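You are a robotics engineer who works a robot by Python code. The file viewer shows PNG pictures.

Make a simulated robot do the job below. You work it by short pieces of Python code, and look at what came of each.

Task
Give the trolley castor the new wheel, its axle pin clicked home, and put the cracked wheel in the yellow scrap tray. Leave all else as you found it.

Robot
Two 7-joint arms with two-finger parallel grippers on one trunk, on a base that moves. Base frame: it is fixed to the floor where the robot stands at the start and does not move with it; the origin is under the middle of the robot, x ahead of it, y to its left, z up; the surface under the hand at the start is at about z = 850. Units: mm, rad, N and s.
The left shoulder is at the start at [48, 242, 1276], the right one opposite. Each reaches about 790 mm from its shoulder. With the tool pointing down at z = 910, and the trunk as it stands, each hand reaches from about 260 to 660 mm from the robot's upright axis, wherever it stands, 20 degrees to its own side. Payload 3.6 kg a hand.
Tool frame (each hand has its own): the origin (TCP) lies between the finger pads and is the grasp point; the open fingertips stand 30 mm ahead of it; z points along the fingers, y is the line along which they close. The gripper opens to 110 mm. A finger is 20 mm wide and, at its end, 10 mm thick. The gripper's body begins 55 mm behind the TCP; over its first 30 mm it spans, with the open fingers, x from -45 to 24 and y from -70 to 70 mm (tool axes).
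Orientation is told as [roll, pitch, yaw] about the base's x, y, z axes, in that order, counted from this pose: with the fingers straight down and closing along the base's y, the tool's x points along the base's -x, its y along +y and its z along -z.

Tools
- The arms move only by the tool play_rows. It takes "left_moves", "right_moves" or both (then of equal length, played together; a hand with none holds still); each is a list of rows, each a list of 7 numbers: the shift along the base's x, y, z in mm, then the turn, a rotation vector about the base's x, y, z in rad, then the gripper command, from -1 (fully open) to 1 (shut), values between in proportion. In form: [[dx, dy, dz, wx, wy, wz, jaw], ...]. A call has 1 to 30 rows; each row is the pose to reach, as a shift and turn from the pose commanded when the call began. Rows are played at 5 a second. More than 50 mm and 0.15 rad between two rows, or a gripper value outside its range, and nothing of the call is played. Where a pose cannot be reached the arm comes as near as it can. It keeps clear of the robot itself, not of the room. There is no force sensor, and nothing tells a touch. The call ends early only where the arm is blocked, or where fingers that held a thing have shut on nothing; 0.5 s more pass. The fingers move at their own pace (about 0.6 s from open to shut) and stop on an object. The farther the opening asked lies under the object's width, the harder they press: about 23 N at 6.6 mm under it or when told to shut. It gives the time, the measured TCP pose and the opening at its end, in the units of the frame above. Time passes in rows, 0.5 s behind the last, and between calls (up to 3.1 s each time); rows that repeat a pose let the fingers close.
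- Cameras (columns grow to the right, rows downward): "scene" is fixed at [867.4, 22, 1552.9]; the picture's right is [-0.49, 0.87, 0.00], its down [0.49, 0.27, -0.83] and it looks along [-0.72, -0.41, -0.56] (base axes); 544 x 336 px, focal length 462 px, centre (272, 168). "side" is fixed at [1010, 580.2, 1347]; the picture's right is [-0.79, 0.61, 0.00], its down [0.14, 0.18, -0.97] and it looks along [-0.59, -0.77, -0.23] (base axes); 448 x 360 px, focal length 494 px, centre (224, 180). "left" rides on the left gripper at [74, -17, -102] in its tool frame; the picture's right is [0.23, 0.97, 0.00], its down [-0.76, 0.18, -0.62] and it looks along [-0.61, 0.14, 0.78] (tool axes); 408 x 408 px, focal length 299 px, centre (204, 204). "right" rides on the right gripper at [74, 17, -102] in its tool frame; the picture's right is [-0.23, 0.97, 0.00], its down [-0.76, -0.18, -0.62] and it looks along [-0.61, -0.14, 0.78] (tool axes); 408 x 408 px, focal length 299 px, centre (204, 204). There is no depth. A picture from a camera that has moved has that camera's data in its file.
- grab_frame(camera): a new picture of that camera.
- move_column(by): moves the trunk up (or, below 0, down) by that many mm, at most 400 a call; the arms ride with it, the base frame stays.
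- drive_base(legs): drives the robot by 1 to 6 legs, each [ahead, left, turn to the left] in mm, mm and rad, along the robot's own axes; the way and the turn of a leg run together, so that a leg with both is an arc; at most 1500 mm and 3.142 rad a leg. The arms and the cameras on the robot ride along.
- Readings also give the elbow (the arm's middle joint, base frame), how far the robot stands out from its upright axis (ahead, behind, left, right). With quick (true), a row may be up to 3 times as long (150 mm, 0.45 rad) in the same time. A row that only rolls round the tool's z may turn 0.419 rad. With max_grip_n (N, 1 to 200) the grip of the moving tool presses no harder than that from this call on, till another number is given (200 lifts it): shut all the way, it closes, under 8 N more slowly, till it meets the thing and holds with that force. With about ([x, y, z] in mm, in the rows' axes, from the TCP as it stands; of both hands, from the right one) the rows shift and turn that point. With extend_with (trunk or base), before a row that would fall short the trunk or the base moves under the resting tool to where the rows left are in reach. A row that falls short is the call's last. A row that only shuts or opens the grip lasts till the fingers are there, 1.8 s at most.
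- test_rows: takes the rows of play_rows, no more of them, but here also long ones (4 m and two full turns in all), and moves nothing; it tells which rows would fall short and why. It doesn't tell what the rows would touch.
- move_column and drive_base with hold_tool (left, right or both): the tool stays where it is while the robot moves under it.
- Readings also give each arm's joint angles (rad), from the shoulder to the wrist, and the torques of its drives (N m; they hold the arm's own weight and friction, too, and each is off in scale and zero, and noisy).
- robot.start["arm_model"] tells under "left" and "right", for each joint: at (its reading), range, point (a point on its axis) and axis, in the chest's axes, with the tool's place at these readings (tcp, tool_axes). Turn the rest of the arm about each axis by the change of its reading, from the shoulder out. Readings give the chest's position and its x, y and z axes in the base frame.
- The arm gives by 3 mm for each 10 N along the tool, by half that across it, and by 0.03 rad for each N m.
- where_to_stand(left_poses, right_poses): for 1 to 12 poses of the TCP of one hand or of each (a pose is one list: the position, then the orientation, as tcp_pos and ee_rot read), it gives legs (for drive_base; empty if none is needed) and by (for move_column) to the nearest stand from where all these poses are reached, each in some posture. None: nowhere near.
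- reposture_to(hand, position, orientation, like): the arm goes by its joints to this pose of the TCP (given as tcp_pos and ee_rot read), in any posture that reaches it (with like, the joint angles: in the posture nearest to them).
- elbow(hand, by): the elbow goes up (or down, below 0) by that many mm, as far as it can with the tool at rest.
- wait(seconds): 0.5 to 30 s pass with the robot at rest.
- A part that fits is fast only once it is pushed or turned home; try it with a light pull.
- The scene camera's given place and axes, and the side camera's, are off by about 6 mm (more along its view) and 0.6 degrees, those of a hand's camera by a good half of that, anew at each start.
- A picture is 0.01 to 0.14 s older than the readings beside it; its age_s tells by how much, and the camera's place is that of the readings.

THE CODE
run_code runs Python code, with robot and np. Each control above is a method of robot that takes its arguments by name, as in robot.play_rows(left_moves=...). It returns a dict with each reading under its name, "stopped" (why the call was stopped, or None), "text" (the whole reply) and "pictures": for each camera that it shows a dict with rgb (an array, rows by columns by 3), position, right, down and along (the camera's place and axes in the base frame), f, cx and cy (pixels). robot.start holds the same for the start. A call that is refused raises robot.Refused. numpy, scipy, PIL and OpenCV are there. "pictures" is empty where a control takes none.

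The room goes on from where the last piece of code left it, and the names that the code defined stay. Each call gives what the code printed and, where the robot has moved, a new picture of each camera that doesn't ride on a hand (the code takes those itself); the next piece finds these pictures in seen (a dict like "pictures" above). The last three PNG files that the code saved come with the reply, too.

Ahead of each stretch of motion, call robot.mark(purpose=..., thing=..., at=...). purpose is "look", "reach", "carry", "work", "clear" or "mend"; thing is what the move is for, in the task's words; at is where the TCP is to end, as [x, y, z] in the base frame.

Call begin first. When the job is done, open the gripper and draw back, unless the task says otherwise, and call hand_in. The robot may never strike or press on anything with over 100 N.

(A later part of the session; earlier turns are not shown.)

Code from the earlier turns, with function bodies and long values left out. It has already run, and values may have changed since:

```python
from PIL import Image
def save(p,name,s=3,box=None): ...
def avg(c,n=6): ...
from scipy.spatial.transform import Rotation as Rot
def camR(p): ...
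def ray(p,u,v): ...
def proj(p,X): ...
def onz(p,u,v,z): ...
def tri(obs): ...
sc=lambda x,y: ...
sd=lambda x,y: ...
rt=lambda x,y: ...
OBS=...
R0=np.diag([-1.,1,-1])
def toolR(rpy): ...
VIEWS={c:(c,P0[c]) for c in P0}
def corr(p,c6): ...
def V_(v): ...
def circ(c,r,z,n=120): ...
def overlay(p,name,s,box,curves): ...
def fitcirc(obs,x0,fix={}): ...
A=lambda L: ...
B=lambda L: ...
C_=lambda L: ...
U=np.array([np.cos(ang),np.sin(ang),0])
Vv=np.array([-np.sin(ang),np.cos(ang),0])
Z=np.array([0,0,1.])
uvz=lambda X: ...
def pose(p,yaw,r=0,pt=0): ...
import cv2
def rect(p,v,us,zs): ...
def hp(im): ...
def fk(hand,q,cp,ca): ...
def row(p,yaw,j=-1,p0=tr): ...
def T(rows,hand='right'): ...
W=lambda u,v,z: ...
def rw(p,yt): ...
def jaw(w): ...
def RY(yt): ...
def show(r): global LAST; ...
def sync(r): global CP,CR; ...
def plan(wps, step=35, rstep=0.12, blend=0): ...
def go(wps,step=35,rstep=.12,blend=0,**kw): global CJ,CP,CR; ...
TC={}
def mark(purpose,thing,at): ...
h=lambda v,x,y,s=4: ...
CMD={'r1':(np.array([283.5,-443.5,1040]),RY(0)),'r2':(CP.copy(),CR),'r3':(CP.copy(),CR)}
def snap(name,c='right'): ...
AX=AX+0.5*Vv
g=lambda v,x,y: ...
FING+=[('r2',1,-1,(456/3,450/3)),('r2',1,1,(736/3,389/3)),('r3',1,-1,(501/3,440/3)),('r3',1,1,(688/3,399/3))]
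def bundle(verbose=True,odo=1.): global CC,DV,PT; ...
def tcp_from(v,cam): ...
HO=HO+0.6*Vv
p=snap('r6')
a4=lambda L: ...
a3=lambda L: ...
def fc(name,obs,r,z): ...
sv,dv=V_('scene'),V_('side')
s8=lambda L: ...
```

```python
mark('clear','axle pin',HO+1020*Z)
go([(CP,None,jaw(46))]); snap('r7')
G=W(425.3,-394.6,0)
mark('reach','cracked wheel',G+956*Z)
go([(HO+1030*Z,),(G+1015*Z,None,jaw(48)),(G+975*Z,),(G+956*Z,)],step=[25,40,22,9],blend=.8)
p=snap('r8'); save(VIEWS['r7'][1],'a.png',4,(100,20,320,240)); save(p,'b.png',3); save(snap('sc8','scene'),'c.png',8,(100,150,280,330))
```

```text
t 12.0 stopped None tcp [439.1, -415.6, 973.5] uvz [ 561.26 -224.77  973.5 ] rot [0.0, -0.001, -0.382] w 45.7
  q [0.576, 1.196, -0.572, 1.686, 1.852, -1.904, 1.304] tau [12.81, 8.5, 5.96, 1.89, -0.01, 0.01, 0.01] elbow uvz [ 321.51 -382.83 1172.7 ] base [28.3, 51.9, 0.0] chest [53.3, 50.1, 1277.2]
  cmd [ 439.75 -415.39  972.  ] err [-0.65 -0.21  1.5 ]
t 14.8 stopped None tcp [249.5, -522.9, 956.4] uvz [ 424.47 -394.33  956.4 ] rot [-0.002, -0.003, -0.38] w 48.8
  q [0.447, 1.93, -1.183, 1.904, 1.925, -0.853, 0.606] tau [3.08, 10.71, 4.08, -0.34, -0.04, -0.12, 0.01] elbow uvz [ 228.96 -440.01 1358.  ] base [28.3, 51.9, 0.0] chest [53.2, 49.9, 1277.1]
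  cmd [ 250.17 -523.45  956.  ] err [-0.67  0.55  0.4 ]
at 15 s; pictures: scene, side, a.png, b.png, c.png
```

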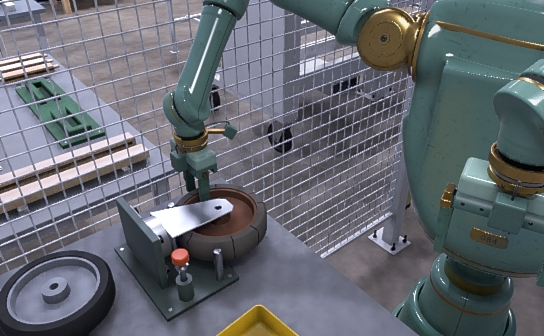

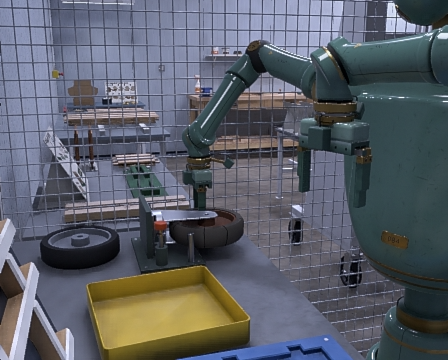

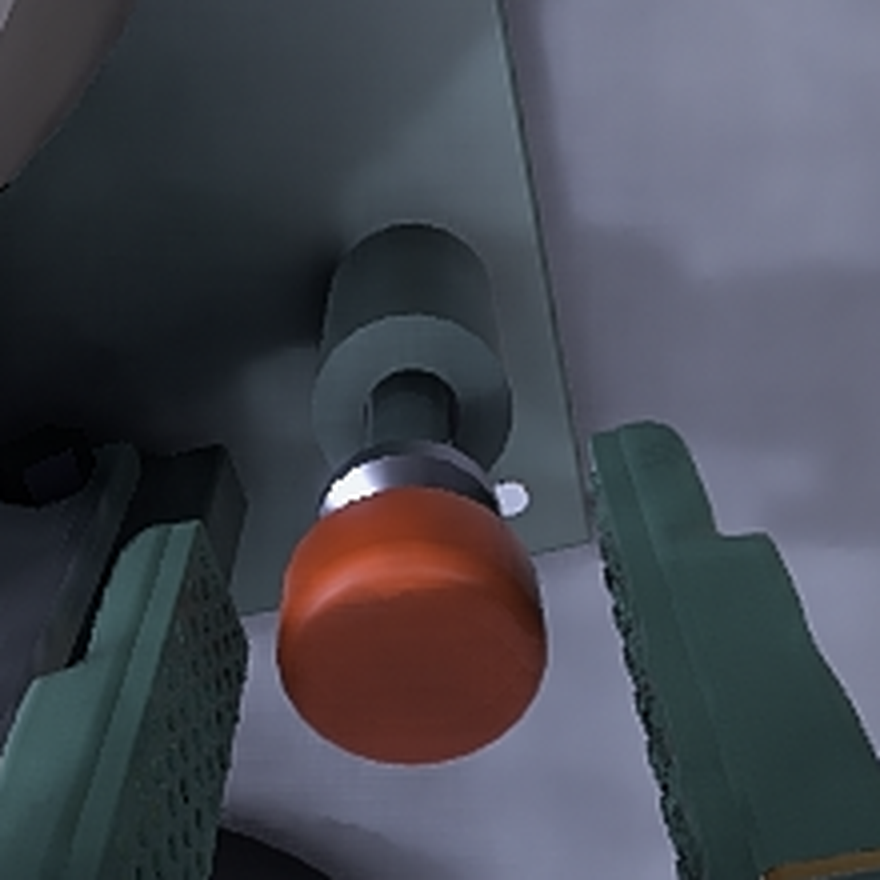

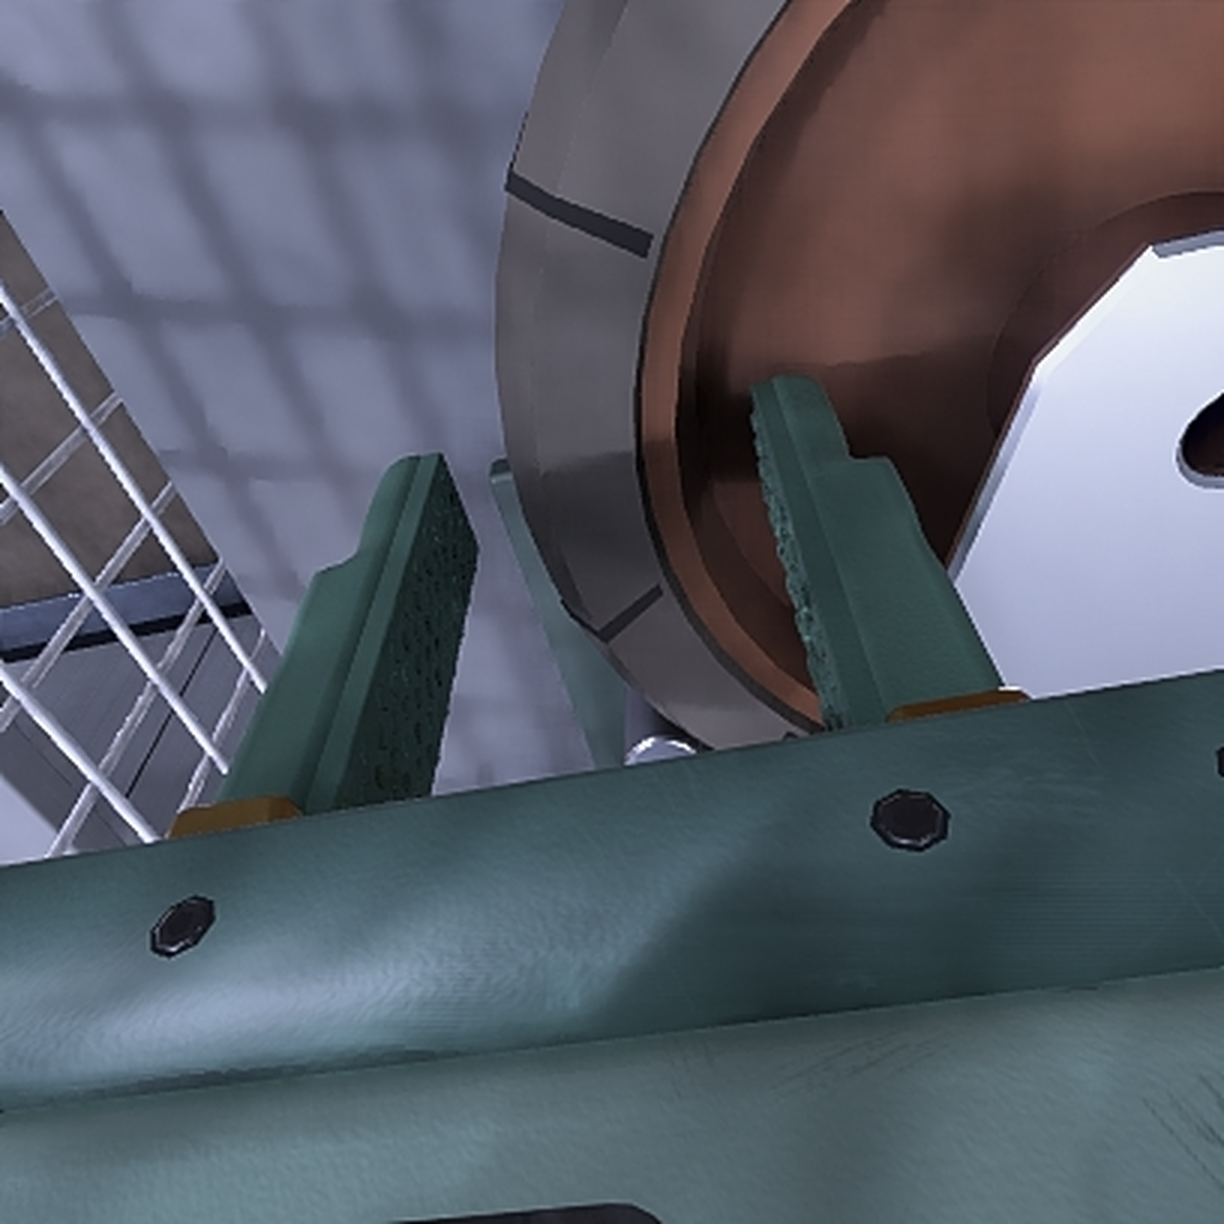

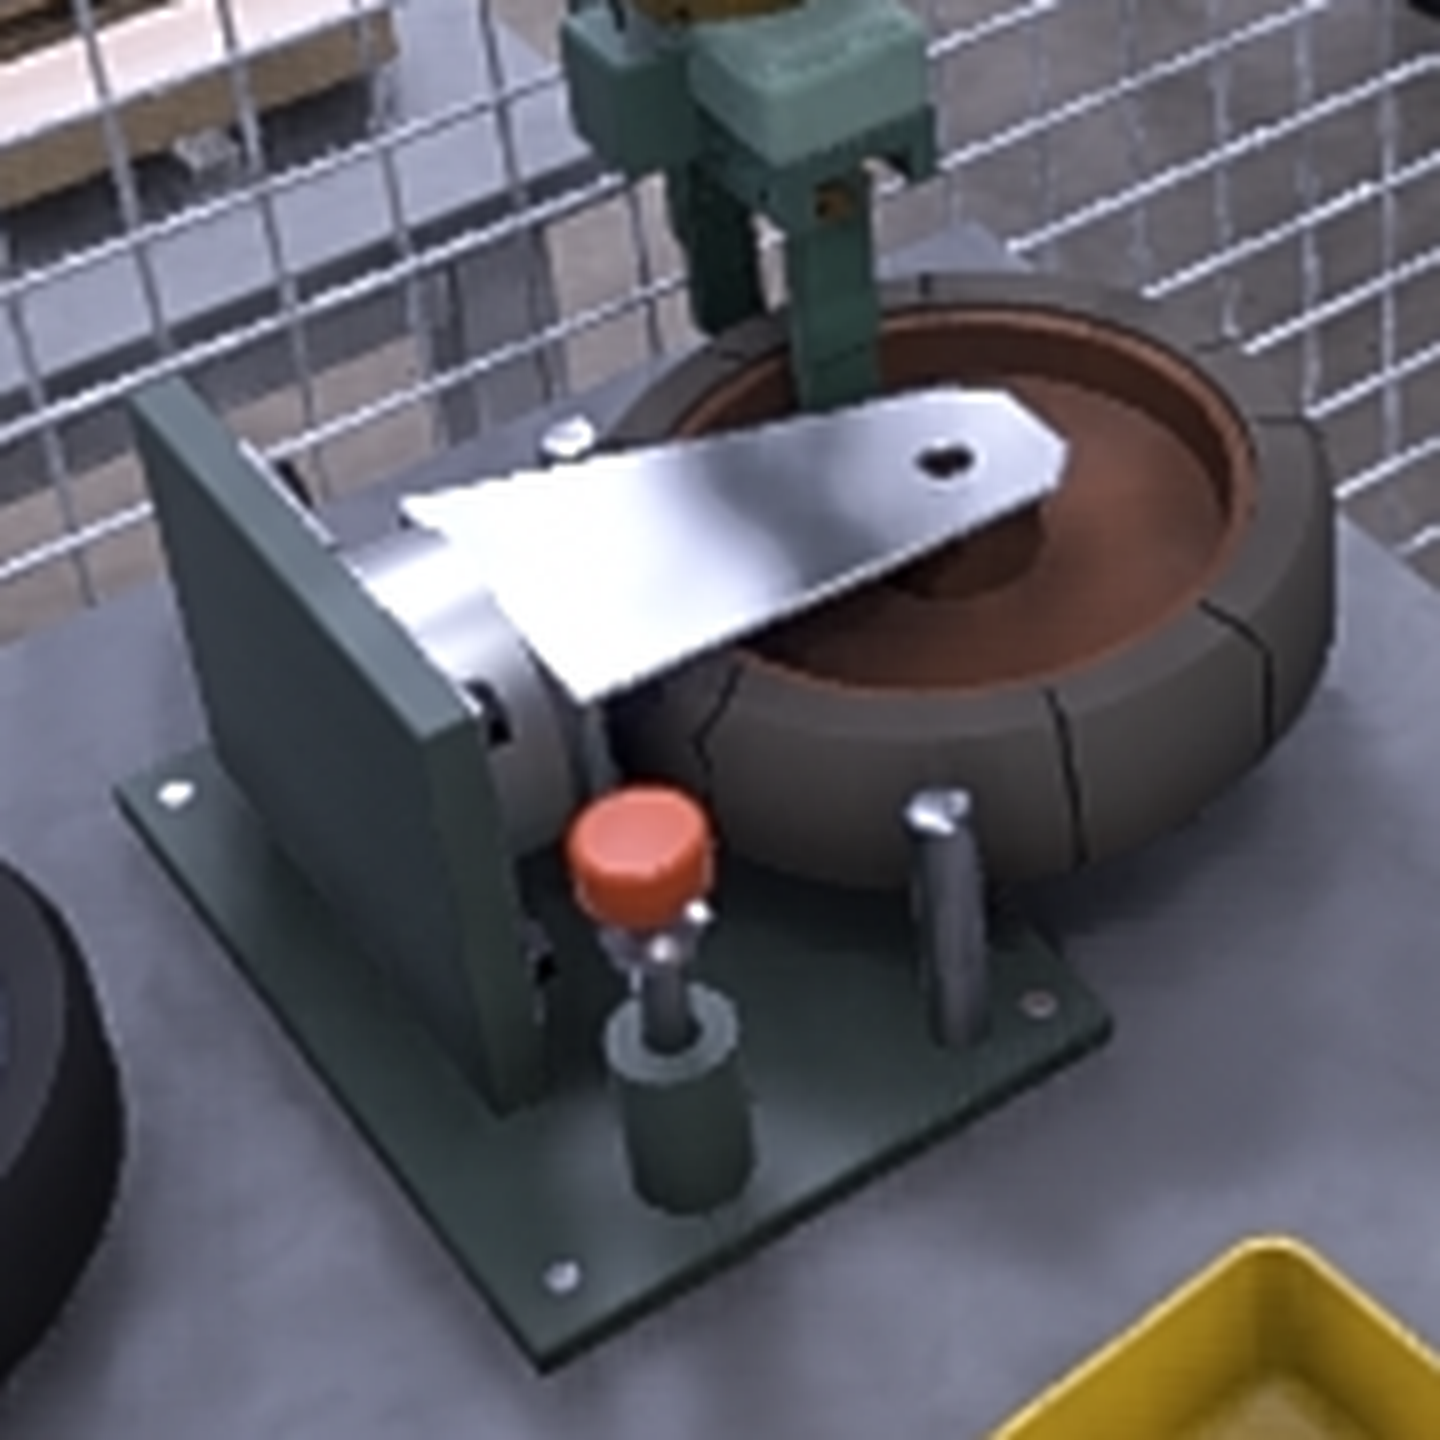

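```python
# fingertips are placed from the nominal mount, since TCP and camera readings have separate noise
p=VIEWS['right'][1]; RM=toolR(TC['right'][1]).T@camR(p); MP=np.array([74.,17,-102])
RM=Rot.from_matrix(np.mean([toolR(TC[v][1]).T@camR(VIEWS[v][1]) for v in ['right','r1','r2','r3','r4','r5','r6','r8']],0)).as_matrix(); print(RM.round(3))
def fixTC():
    for v,(c,p) in VIEWS.items():
        if c=='right':
            R=camR(p)@RM.T; TC[v]=(p['position']-R@MP,Rot.from_matrix(R@R0).as_euler('xyz'),TC[v][2])
fixTC()
FING=[f for f in FING if f[0]!='r3']+[('r8',1,-1,(441/3,453/3)),('r8',1,1,(750/3,385/3))]
OBS['crack5'].append(g('r8',650,247)); OBS['tipB'].append(g('r8',1149,244)); OBS['crack6']=[g('r8',660,589),g('r3',226,581),g('r2',229,583),h('r1',398,592)]
OBS['tipD']=[g('r8',1035,362),g('r3',425,403),g('r2',432,405),h('r1',620,383)]
k6=lambda v,x,y:(v,(100+x/6,20+y/6))
OBS['holder']+=[k6('r5',622,446),k6('r6',620,617)]; OBS['screwFL']+=[k6('r5',746,594)]
bundle()
for v in ['r1','r2','r3','r4','r5','r6','r8']:
    t,R=tcp_from(v,DV[v]);print(v,uvz(t),'minus cmd',uvz(t-CMD[v][0]),'axis',uvz(R[:,2])*100)
sv,dv=V_('scene'),V_('side')
fc('web edge',[(DV['r1'],a4([(412,300),(450,125),(545,0),(1203,300),(1165,115),(1075,0),(1175,440)])),(DV['r3'],a3([(231,300),(265,150),(385,0),(982,300),(945,135),(830,0)])),(DV['r8'],a3([(697,400),(712,520),(745,590),(790,648),(700,310)])),(sv,s8([(1040,215),(1150,258),(1220,340)]))],70,924)
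c=PT['hole']
overlay(DV['r8'],'a.png',5,(130,0,408,260),[circ(c,69,924,240),circ(c,73,937,240),circ(c,78.5,940.6,240),circ(c,94,940.6,240),circ(c,100,930,240),circ(c,22,924),circ(c,22,943.6)])
```

```text
[[-0.23 -0.76 -0.61]
 [ 0.97 -0.18 -0.14]
 [-0.   -0.62  0.78]]
cost 46.499227864847654 307 fing [-0.2  0.1  0.1  0.3  0.   0.1 -0.1  0.1  1.  -0.5 -0.   0.1 -0.8 -0.1 -0.1 -0.1  0.1 -0.3  0.1  0.3]
[[-3.01  3.73  7.96 -7.39 -6.57  3.39]
 [ 0.53  0.56  3.62 -5.65  1.    1.79]
 [ 0.76  0.51  4.    0.79  3.39  1.9 ]] [-0.62  0.57 -0.14 -0.36 -0.06 -0.53]
['r1', 'r2', 'r3', 'r4', 'r5', 'r6', 'r8', 'right'] [[ 0.24 -0.93 -0.95  1.01  0.71 -1.19]
 [-0.4   0.64  0.56 -0.05  1.1  -0.25]
 [-0.45 -0.63  0.63  0.2  -0.77 -0.13]
 [ 0.42  0.17  0.09 -0.33 -0.18  0.24]
 [-0.03  0.44  0.16 -0.39 -0.06 -0.01]
 [ 0.02  0.1   0.03 -0.07  0.02  0.  ]
 [ 0.31 -0.08 -0.54  0.09  0.03  0.56]
 [-0.17  0.25 -0.09 -0.37 -0.42  0.61]]
pin [ 424.95 -308.14  980.27] [ 0.3  0.   0.2  0.2 -0.   0.1]
postL [ 487.57 -219.35  933.1 ] [-0.  -0.1 -0.6 -0.3  0.1  0.  -0.1  0.3 -0.2 -0.2 -0.1  0.   0.3 -0.2]
postR [ 487.75 -396.9   933.16] [-0.   0.4  0.2 -0.1 -0.3  0.1]
holder [ 559.58 -223.56  903.97] [ 0.  -0.1  0.2  0.2  0.1 -0.2 -0.1  0.1  0.   0.1  0.   0. ]
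screwFL [ 599.73 -213.73  860.11] [-0.1 -0.   0.2  0.1  0.   0.1 -0.1 -0. ]
screwFR [ 603.1  -417.02  860.08] [-0.   0.1  0.1 -0.2]
screwNL [ 469.31 -213.18  860.13] [-0.1  0.   0.1  0.1]
forkL [ 541.06 -288.64  948.36] [-0.1 -0.   0.1 -0.5  0.   0.1  0.  -0. ]
forkR [ 541.25 -382.46  948.48] [-0.1  0.1 -0.5  0.   0.6 -0.3]
plateFL [ 588.76 -263.61  982.76] [-0.  -0.  -0.1  0.1  0.  -0. ]
plateNL [ 576.31 -263.96  982.64] [ 0.1 -0.2  0.4  0.1 -0.   0.2]
plateNR [ 576.45 -421.27  982.85] [-0.2  0.2  0.  -0.1]
plateFR [ 589.19 -422.66  982.76] [-0.3 -0.3  0.1 -0.1]
baseFL [ 613.64 -198.38  858.04] [ 0.1  0.2 -0.1 -0.3 -0.  -0.1]
hub [ 750.26 -358.28  902.58] [ 0.2  0.  -0.1  0.1 -0.1  0.1]
trayNR [488.17 -93.51 899.91] [ 0. -0. -0.  0.]
crack1 [ 449.26 -230.46  940.74] [-0.   0.2  0.1 -0.3 -0.8 -0.7]
crack3 [ 502.89 -282.9   940.73] [-0.1 -0.   0.1  0.1  0.4  0.1]
crack4 [ 402.8  -230.76  940.81] [-0.2 -0.5 -0.   0.4  0.3  0.4 -0.1 -0.1]
hole [ 424.75 -308.48  948.99] [-0.   0.1  0.3 -0.1  0.1  0.2]
tipA [ 397.5  -294.56  949.15] [ 0.  -0.1 -0.2  0.   0.1  0.   0.1  0.1]
tipB [ 398.55 -323.15  945.38] [ 0.4 -0.  -0.6 -0.1 -0.  -0.   0.3  0.1  0.   0.1]
tipC [ 410.21 -282.36  946.76] [ 0.   0.5 -0.1 -0.   0.  -0.1  0.1 -0.4]
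crack5 [ 387.1  -380.43  938.19] [-0.4  0.1  0.3  0.5 -0.   0.1 -0.  -0.6]
pintip [ 427.34 -305.09  976.12] [ 0.3 -0.3 -0.6  0.3]
crack6 [ 440.46 -389.97  937.99] [ 0.1  0.1 -0.2 -0.1  0.2 -0.3 -0.1  0.3]
tipD [ 410.88 -335.26  944.97] [-0.   0.4  0.3 -0.  -0.2 -0.1 -0.  -0.4]
r1 [ 425.9  -307.84 1038.44] minus cmd [-0.95  0.15 -1.56] axis [   0.44   -0.25 -100.  ]
r2 [ 425.35 -309.25  982.38] minus cmd [-1.15  0.95 -1.62] axis [   0.25   -0.14 -100.  ]
r3 [ 425.69 -308.38  982.85] minus cmd [-0.81  1.82 -1.15] axis [   0.18   -0.03 -100.  ]
r4 [ 425.7  -309.56 1085.19] minus cmd [-0.8   0.14  0.19] axis [   0.2    -0.11 -100.  ]
r5 [ 560.07 -224.79 1022.58] minus cmd [-1.71  0.14 -1.42] axis [   0.15   -0.09 -100.  ]
r6 [ 561.02 -224.73  970.86] minus cmd [-0.76 -0.4  -1.14] axis [   0.02   -0.01 -100.  ]
r8 [ 423.89 -395.09  955.49] minus cmd [-1.41 -0.49 -0.51] axis [   0.14   -0.07 -100.  ]
web edge [ 428.91 -308.92  921.09] R 71.7 e 2.26
at 15 s; pictures: a.png
```

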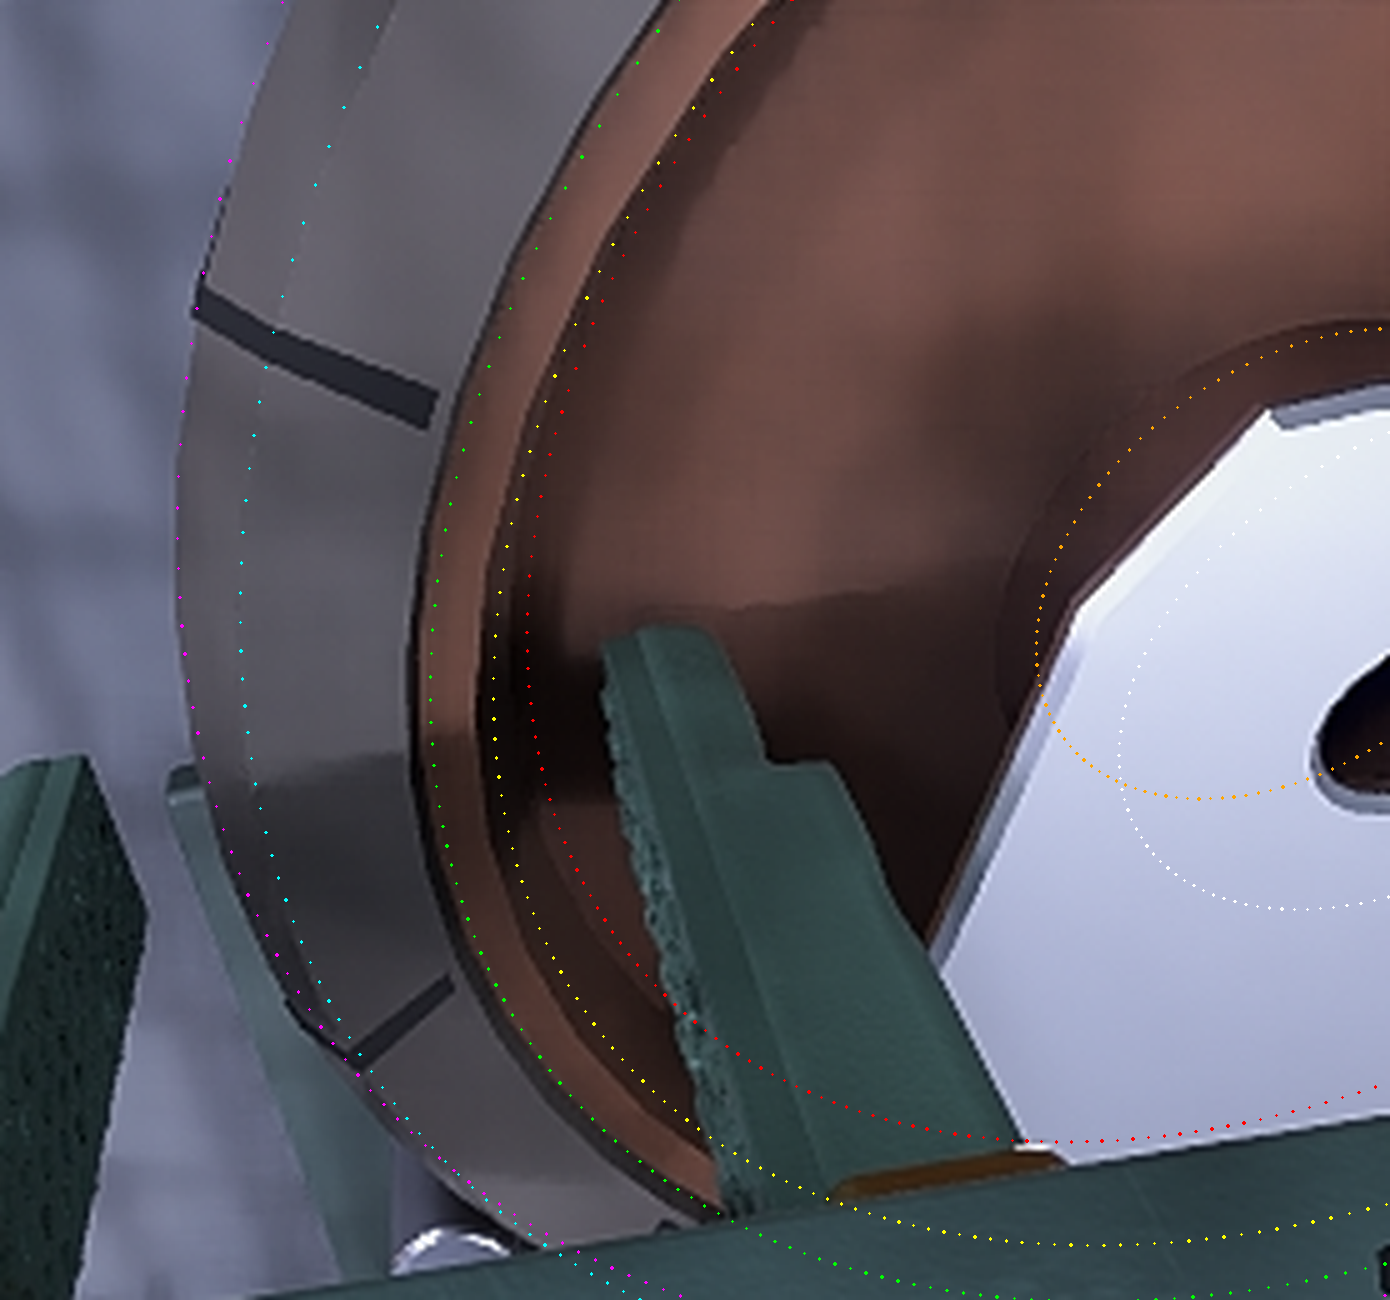

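```python
snap('sd8','side')
def gray(v): return cv2.cvtColor(VIEWS[v][1]['rgb'],cv2.COLOR_RGB2GRAY)
def flow(a,b,pts,win=9,init=None):
    p0=(np.array(pts,np.float32)-.5).reshape(-1,1,2)
    p1,st,er=cv2.calcOpticalFlowPyrLK(gray(a),gray(b),p0,None,winSize=(win,win),maxLevel=1)
    return (p1-p0).reshape(-1,2)
pts=s8([(1055,545),(1215,450),(1275,260),(925,128),(1200,188),(730,515),(1078,690)])
print(flow('scene','sc4',pts).T); print(flow('sc4','sc8',pts).T)
pts=np.array([(845,485),(1045,465),(845,670),(1062,650),(1210,390)])/10+[120,180]
print(flow('sd4','sd8',pts).T)
save(VIEWS['sd8'][1],'a.png',14,(150,195,255,265)); save(VIEWS['sd4'][1],'b.png',14,(150,195,255,265))
for nm,uvs,r in [('hubbase',a3([(988,400),(1000,330),(1050,255),(1130,205),(1210,190)]),22.3),('webedge',a3([(712,520),(745,590),(790,648)]),73)]:
    for z in (918,920,922,924): print(nm,z,[round(np.linalg.norm((onz(DV['r8'],*uv,z)-c)[:2]),1) for uv in uvs])
```

```text
[[ -0.01 167.99  -0.15  13.39  -4.8    0.02   0.06]
 [ -0.03  12.56   0.09   3.3    1.37  -0.     0.04]]
[[  0.02  -0.78  -0.02 -10.32   0.     0.1   -0.01]
 [  0.03  -0.37   0.06 -17.38  -0.01  -0.07   0.02]]
[[ 0.   -0.44  0.02  0.   -0.16]
 [ 0.07 -0.6   0.02  0.   -0.36]]
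hubbase 918 [np.float64(24.1), np.float64(22.9), np.float64(22.4), np.float64(21.6), np.float64(21.6)]
hubbase 920 [np.float64(24.5), np.float64(23.9), np.float64(23.5), np.float64(22.5), np.float64(22.0)]
hubbase 922 [np.float64(25.0), np.float64(24.8), np.float64(24.7), np.float64(23.5), np.float64(22.5)]
hubbase 924 [np.float64(25.6), np.float64(25.8), np.float64(25.8), np.float64(24.4), np.float64(23.0)]
webedge 918 [np.float64(73.6), np.float64(76.3), np.float64(79.9)]
webedge 920 [np.float64(73.2), np.float64(75.6), np.float64(78.8)]
webedge 922 [np.float64(72.9), np.float64(74.9), np.float64(77.8)]
webedge 924 [np.float64(72.6), np.float64(74.3), np.float64(76.8)]
at 15 s; pictures: a.png, b.png
```

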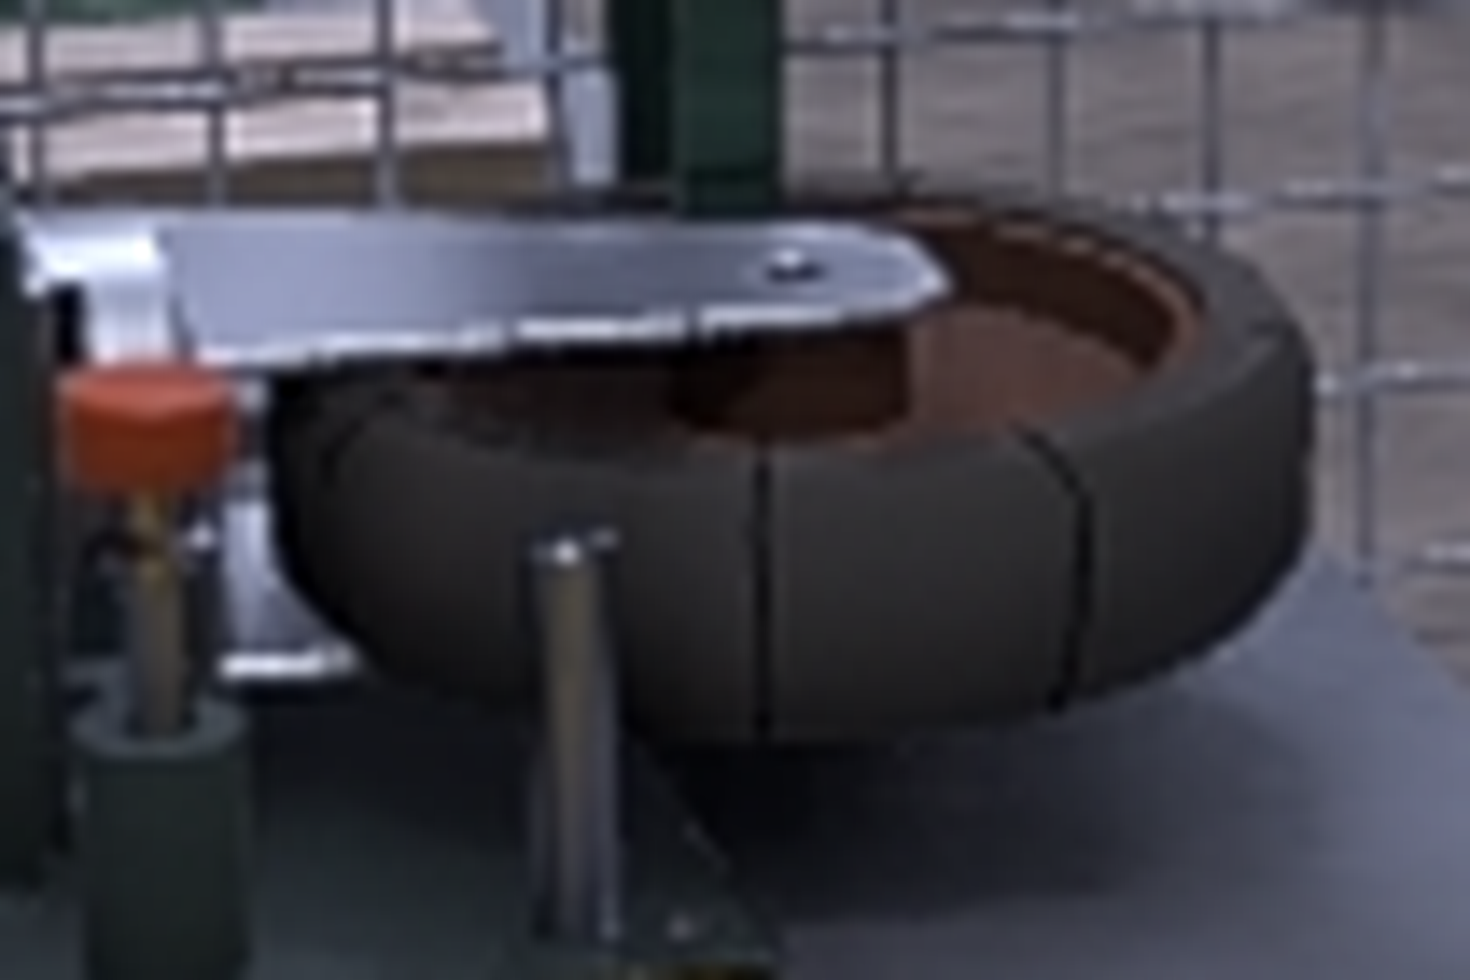

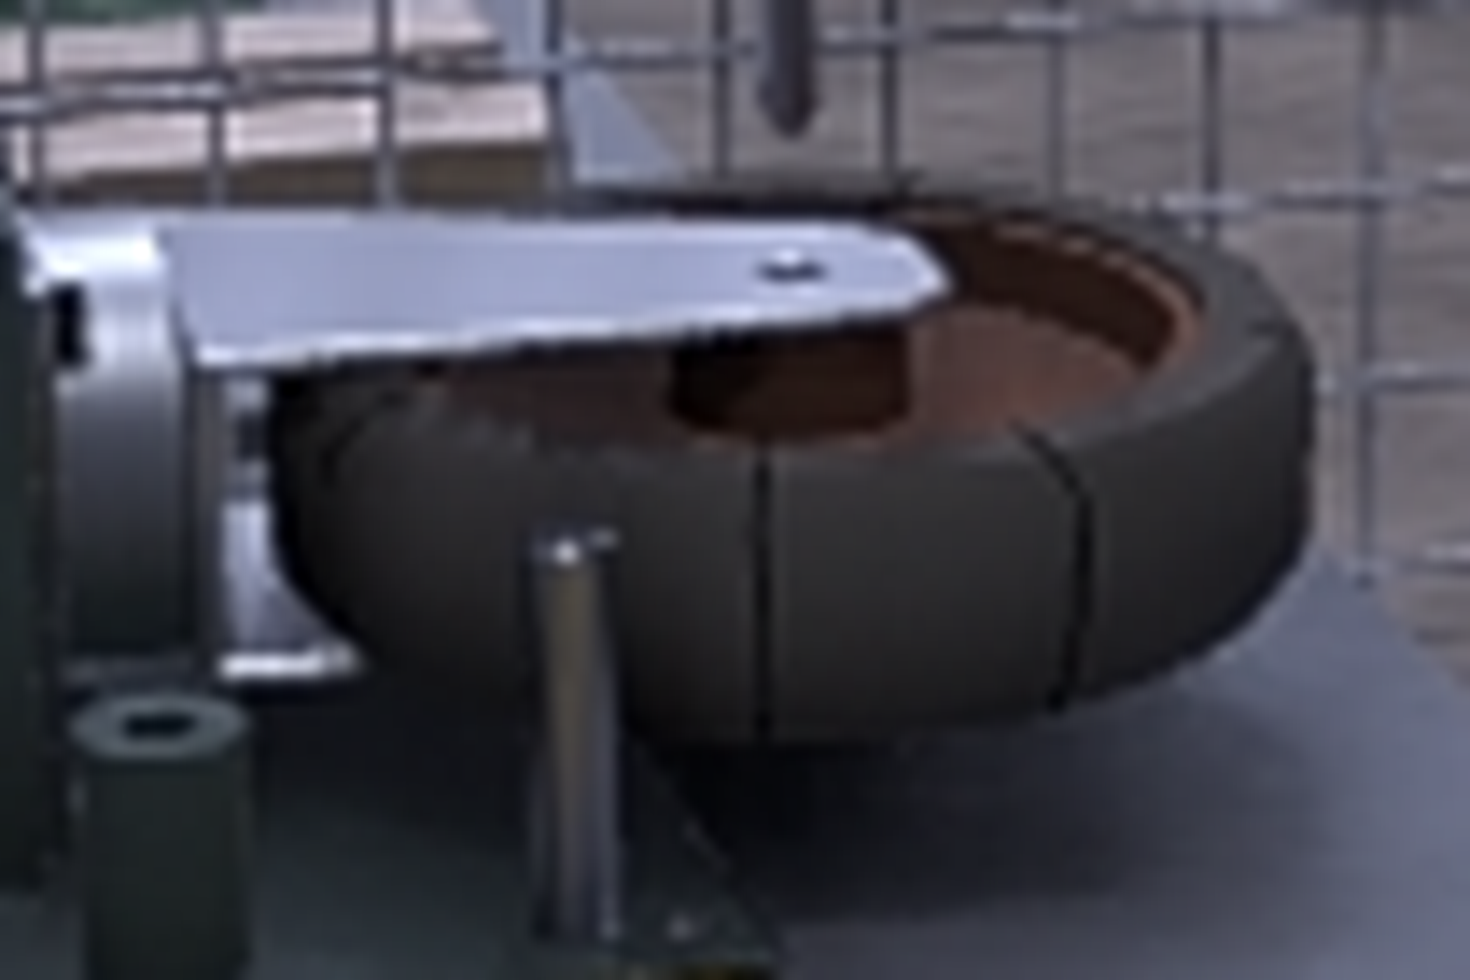

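```python
from scipy.ndimage import map_coordinates, gaussian_filter
a5=lambda L:np.array(L)/5+[130,0]
fc('web edge',[(DV['r1'],a4([(412,300),(545,0),(1203,300),(1075,0)])),(DV['r3'],a3([(231,300),(385,0),(982,300),(830,0)])),(DV['r8'],a5([(510,650),(535,820),(590,930),(660,1003)])),(sv,s8([(1040,215),(1150,258),(1220,340)]))],70,924)
def grad(v):
    im=np.log(VIEWS[v][1]['rgb'].astype(float)+12); return [gaussian_filter(im,(.7,.7,0),order=o) for o in ((0,1,0),(1,0,0))]
def escore(cam,Gr,C):
    q=proj(cam,C);t=np.gradient(q,axis=0);t/=np.linalg.norm(t,axis=1)[:,None]
    ok=(q[:,0]>2)&(q[:,0]<Gr[0].shape[1]-2)&(q[:,1]>2)&(q[:,1]<Gr[0].shape[0]-2);q=q[ok];t=t[ok]
    s=sum((map_coordinates(Gr[0][...,k],[q[:,1]-.5,q[:,0]-.5],order=1)*t[:,1]-map_coordinates(Gr[1][...,k],[q[:,1]-.5,q[:,0]-.5],order=1)*t[:,0])**2 for k in range(3))
    return np.minimum(np.sqrt(s),.35).sum()
vs=['right','r1','r3','r4','r8','scene'];Gs={v:grad(v) for v in vs}
rs=np.arange(64,102,.5);zs=np.arange(946,912,-.5)
M=np.array([[sum(escore(DV[v],Gs[v],circ(c,r,z,180)) for v in vs) for r in rs] for z in zs])
from scipy.ndimage import maximum_filter
for i,j in zip(*np.where(M==maximum_filter(M,7))): print(rs[j],zs[i],round(M[i,j]))
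Image.fromarray(((M-M.min())/(M.max()-M.min())*255).astype(np.uint8)).resize((760,680),Image.BICUBIC).save('a.png')
```

```text
web edge [ 427.1  -308.44  919.36] R 70.7 e 0.87
84.0 946.0 35
64.0 944.5 59
66.5 943.0 59
79.0 941.5 138
94.5 940.5 84
73.0 938.5 136
64.0 937.5 55
79.5 936.5 122
97.5 936.5 84
81.5 928.0 98
64.0 926.5 66
69.0 924.5 88
70.0 922.0 86
100.5 920.5 52
75.0 920.0 59
78.5 917.0 62
84.5 915.5 73
101.5 915.5 56
79.0 914.5 61
85.0 912.5 74
87.0 912.5 73
92.0 912.5 56
101.0 912.5 54
at 15 s; pictures: a.png
```

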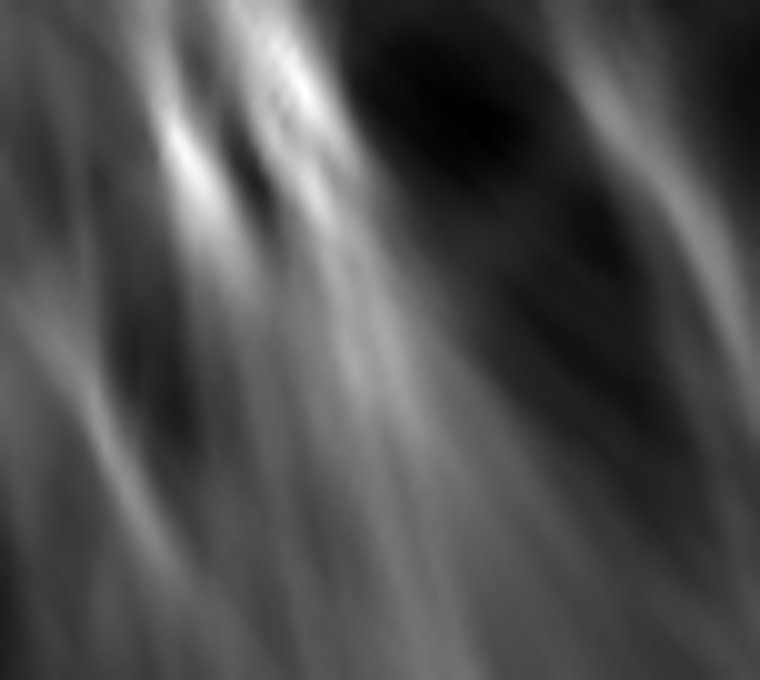

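```python
G=G+0.6*U+0.6*Vv
go([(G+955.5*Z,None,1)])
p=snap('r9'); save(p,'a.png',3); save(snap('sd9','side'),'b.png',14,(150,195,255,265)); snap('sc9','scene')
print(flow('sc8','sc9',s8([(1055,545),(1275,260),(1200,188),(730,515),(1078,690)])).T)
```

```text
t 15.8 stopped None tcp [250.9, -524.2, 955.9] uvz [ 426.25 -395.03  955.9 ] rot [-0.002, -0.003, -0.38] w 27.5
  q [0.447, 1.927, -1.18, 1.901, 1.925, -0.857, 0.607] tau [4.38, 11.03, 4.04, 0.23, 0.11, -0.05, 0.01] elbow uvz [ 233.53 -440.14 1357.3 ] base [28.3, 51.9, 0.0] chest [53.3, 49.7, 1277.1]
  cmd [ 250.95 -523.12  955.5 ] err [-0.05 -1.08  0.4 ]
[[ 0.08  0.25  0.1  -0.    0.05]
 [ 0.11  0.14  0.1   0.01  0.1 ]]
at 16 s; pictures: scene, side, a.png, b.png
```

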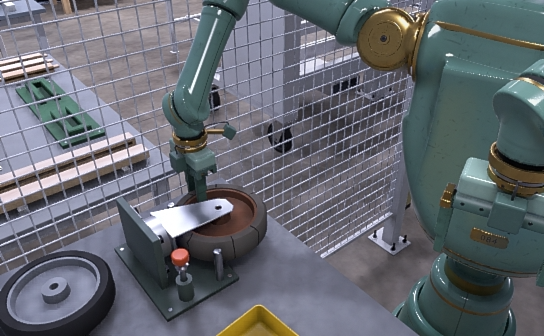

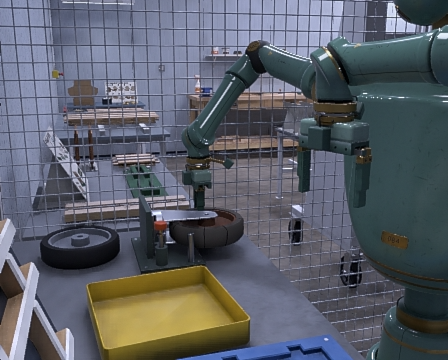

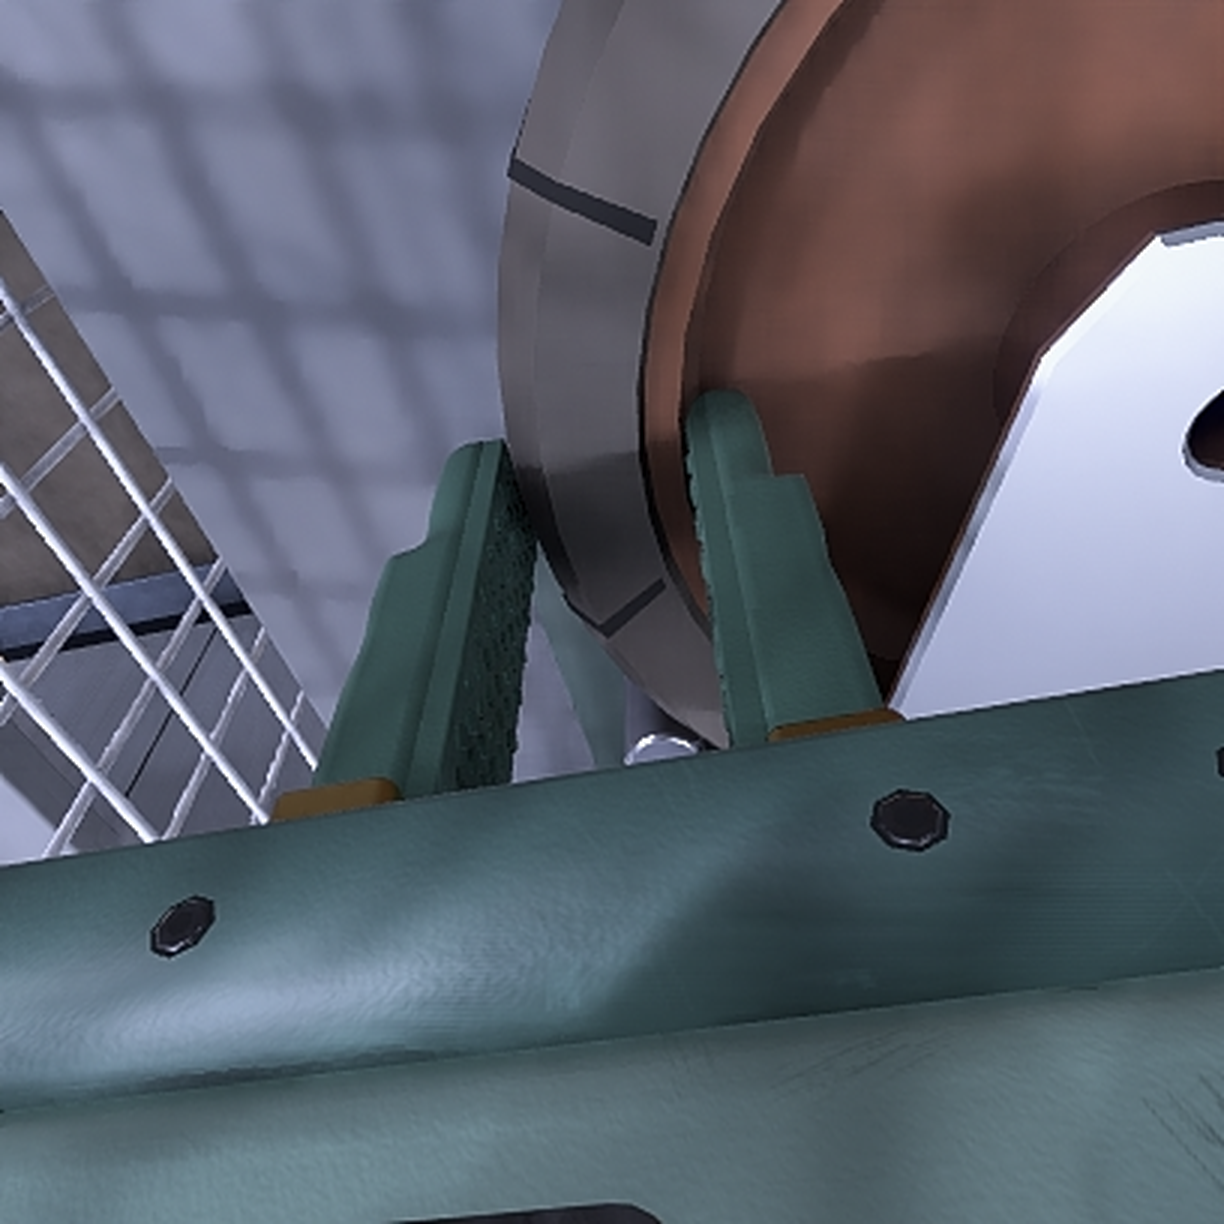

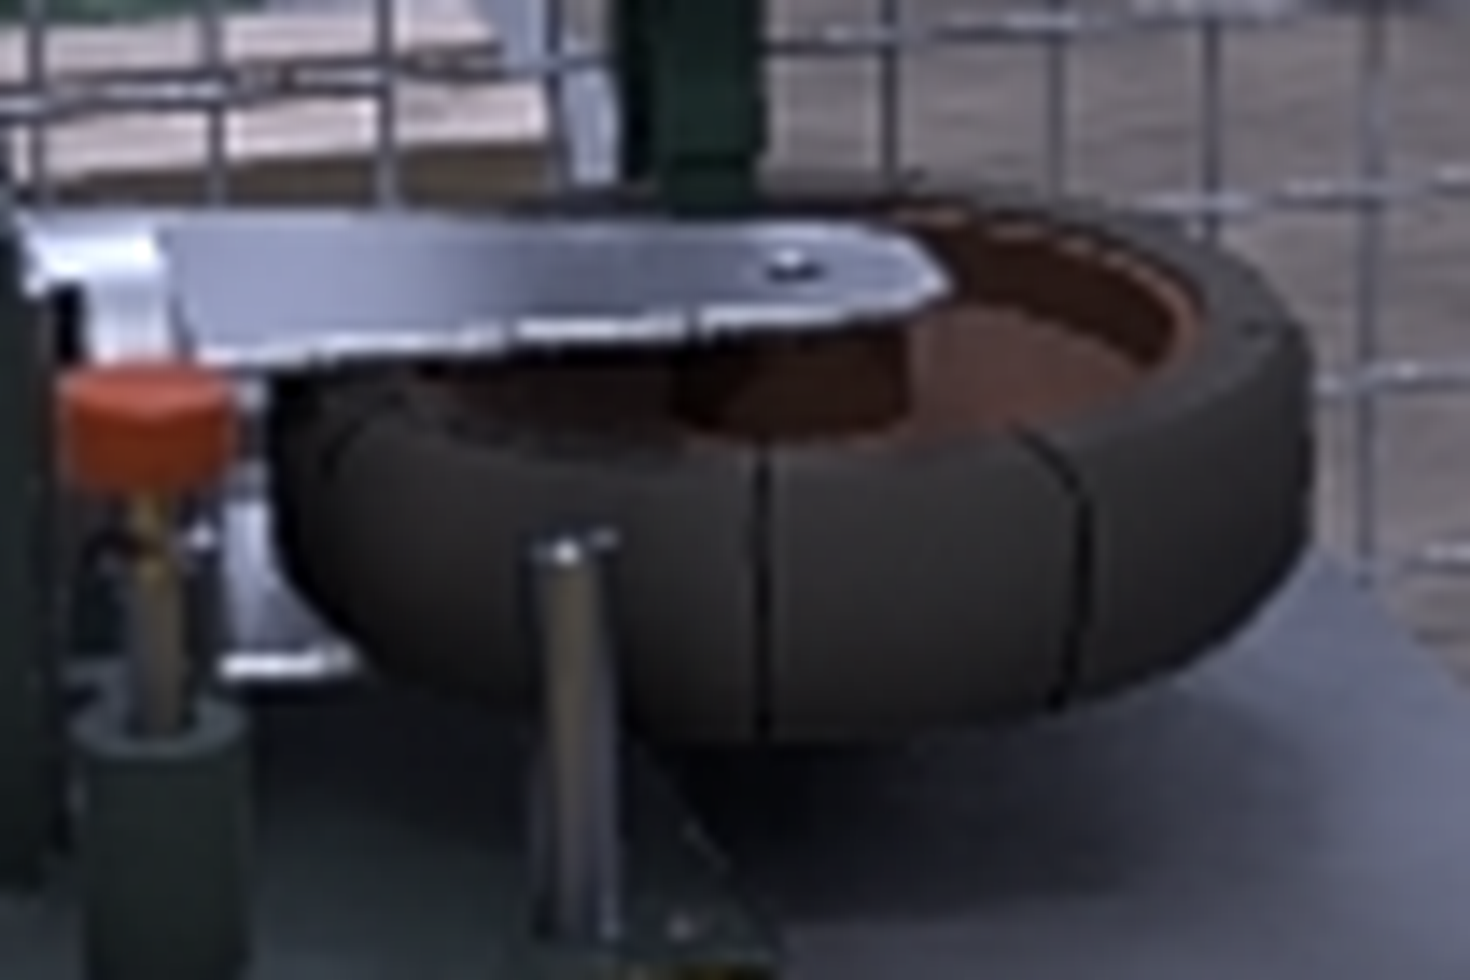

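```python
mark('work','cracked wheel',G-145*U+957*Z)
go([(G-10*U+956.5*Z,),(G-100*U+957*Z,)],step=[6,16])
p=snap('r10'); save(p,'a.png',3); save(snap('sd10','side'),'b.png',11,(160,185,295,270)); save(snap('sc10','scene'),'c.png',9,(170,140,320,270))
```

```text
t 17.8 stopped None tcp [160.6, -486.6, 954.0] uvz [ 328.45 -393.31  954.  ] rot [-0.006, -0.01, -0.396] w 28.6
  q [0.461, 2.108, -1.464, 2.175, 1.607, -0.541, 0.703] tau [-1.3, 12.57, 0.35, 1.18, 0.02, -1.76, -0.52] elbow uvz [ 201.36 -431.15 1400.4 ] base [28.3, 51.9, 0.0] chest [55.2, 48.4, 1276.7]
  cmd [ 157.97 -486.3   957.  ] err [ 2.63 -0.3  -3.  ]
at 18 s; pictures: scene, side, a.png, b.png, c.png
```

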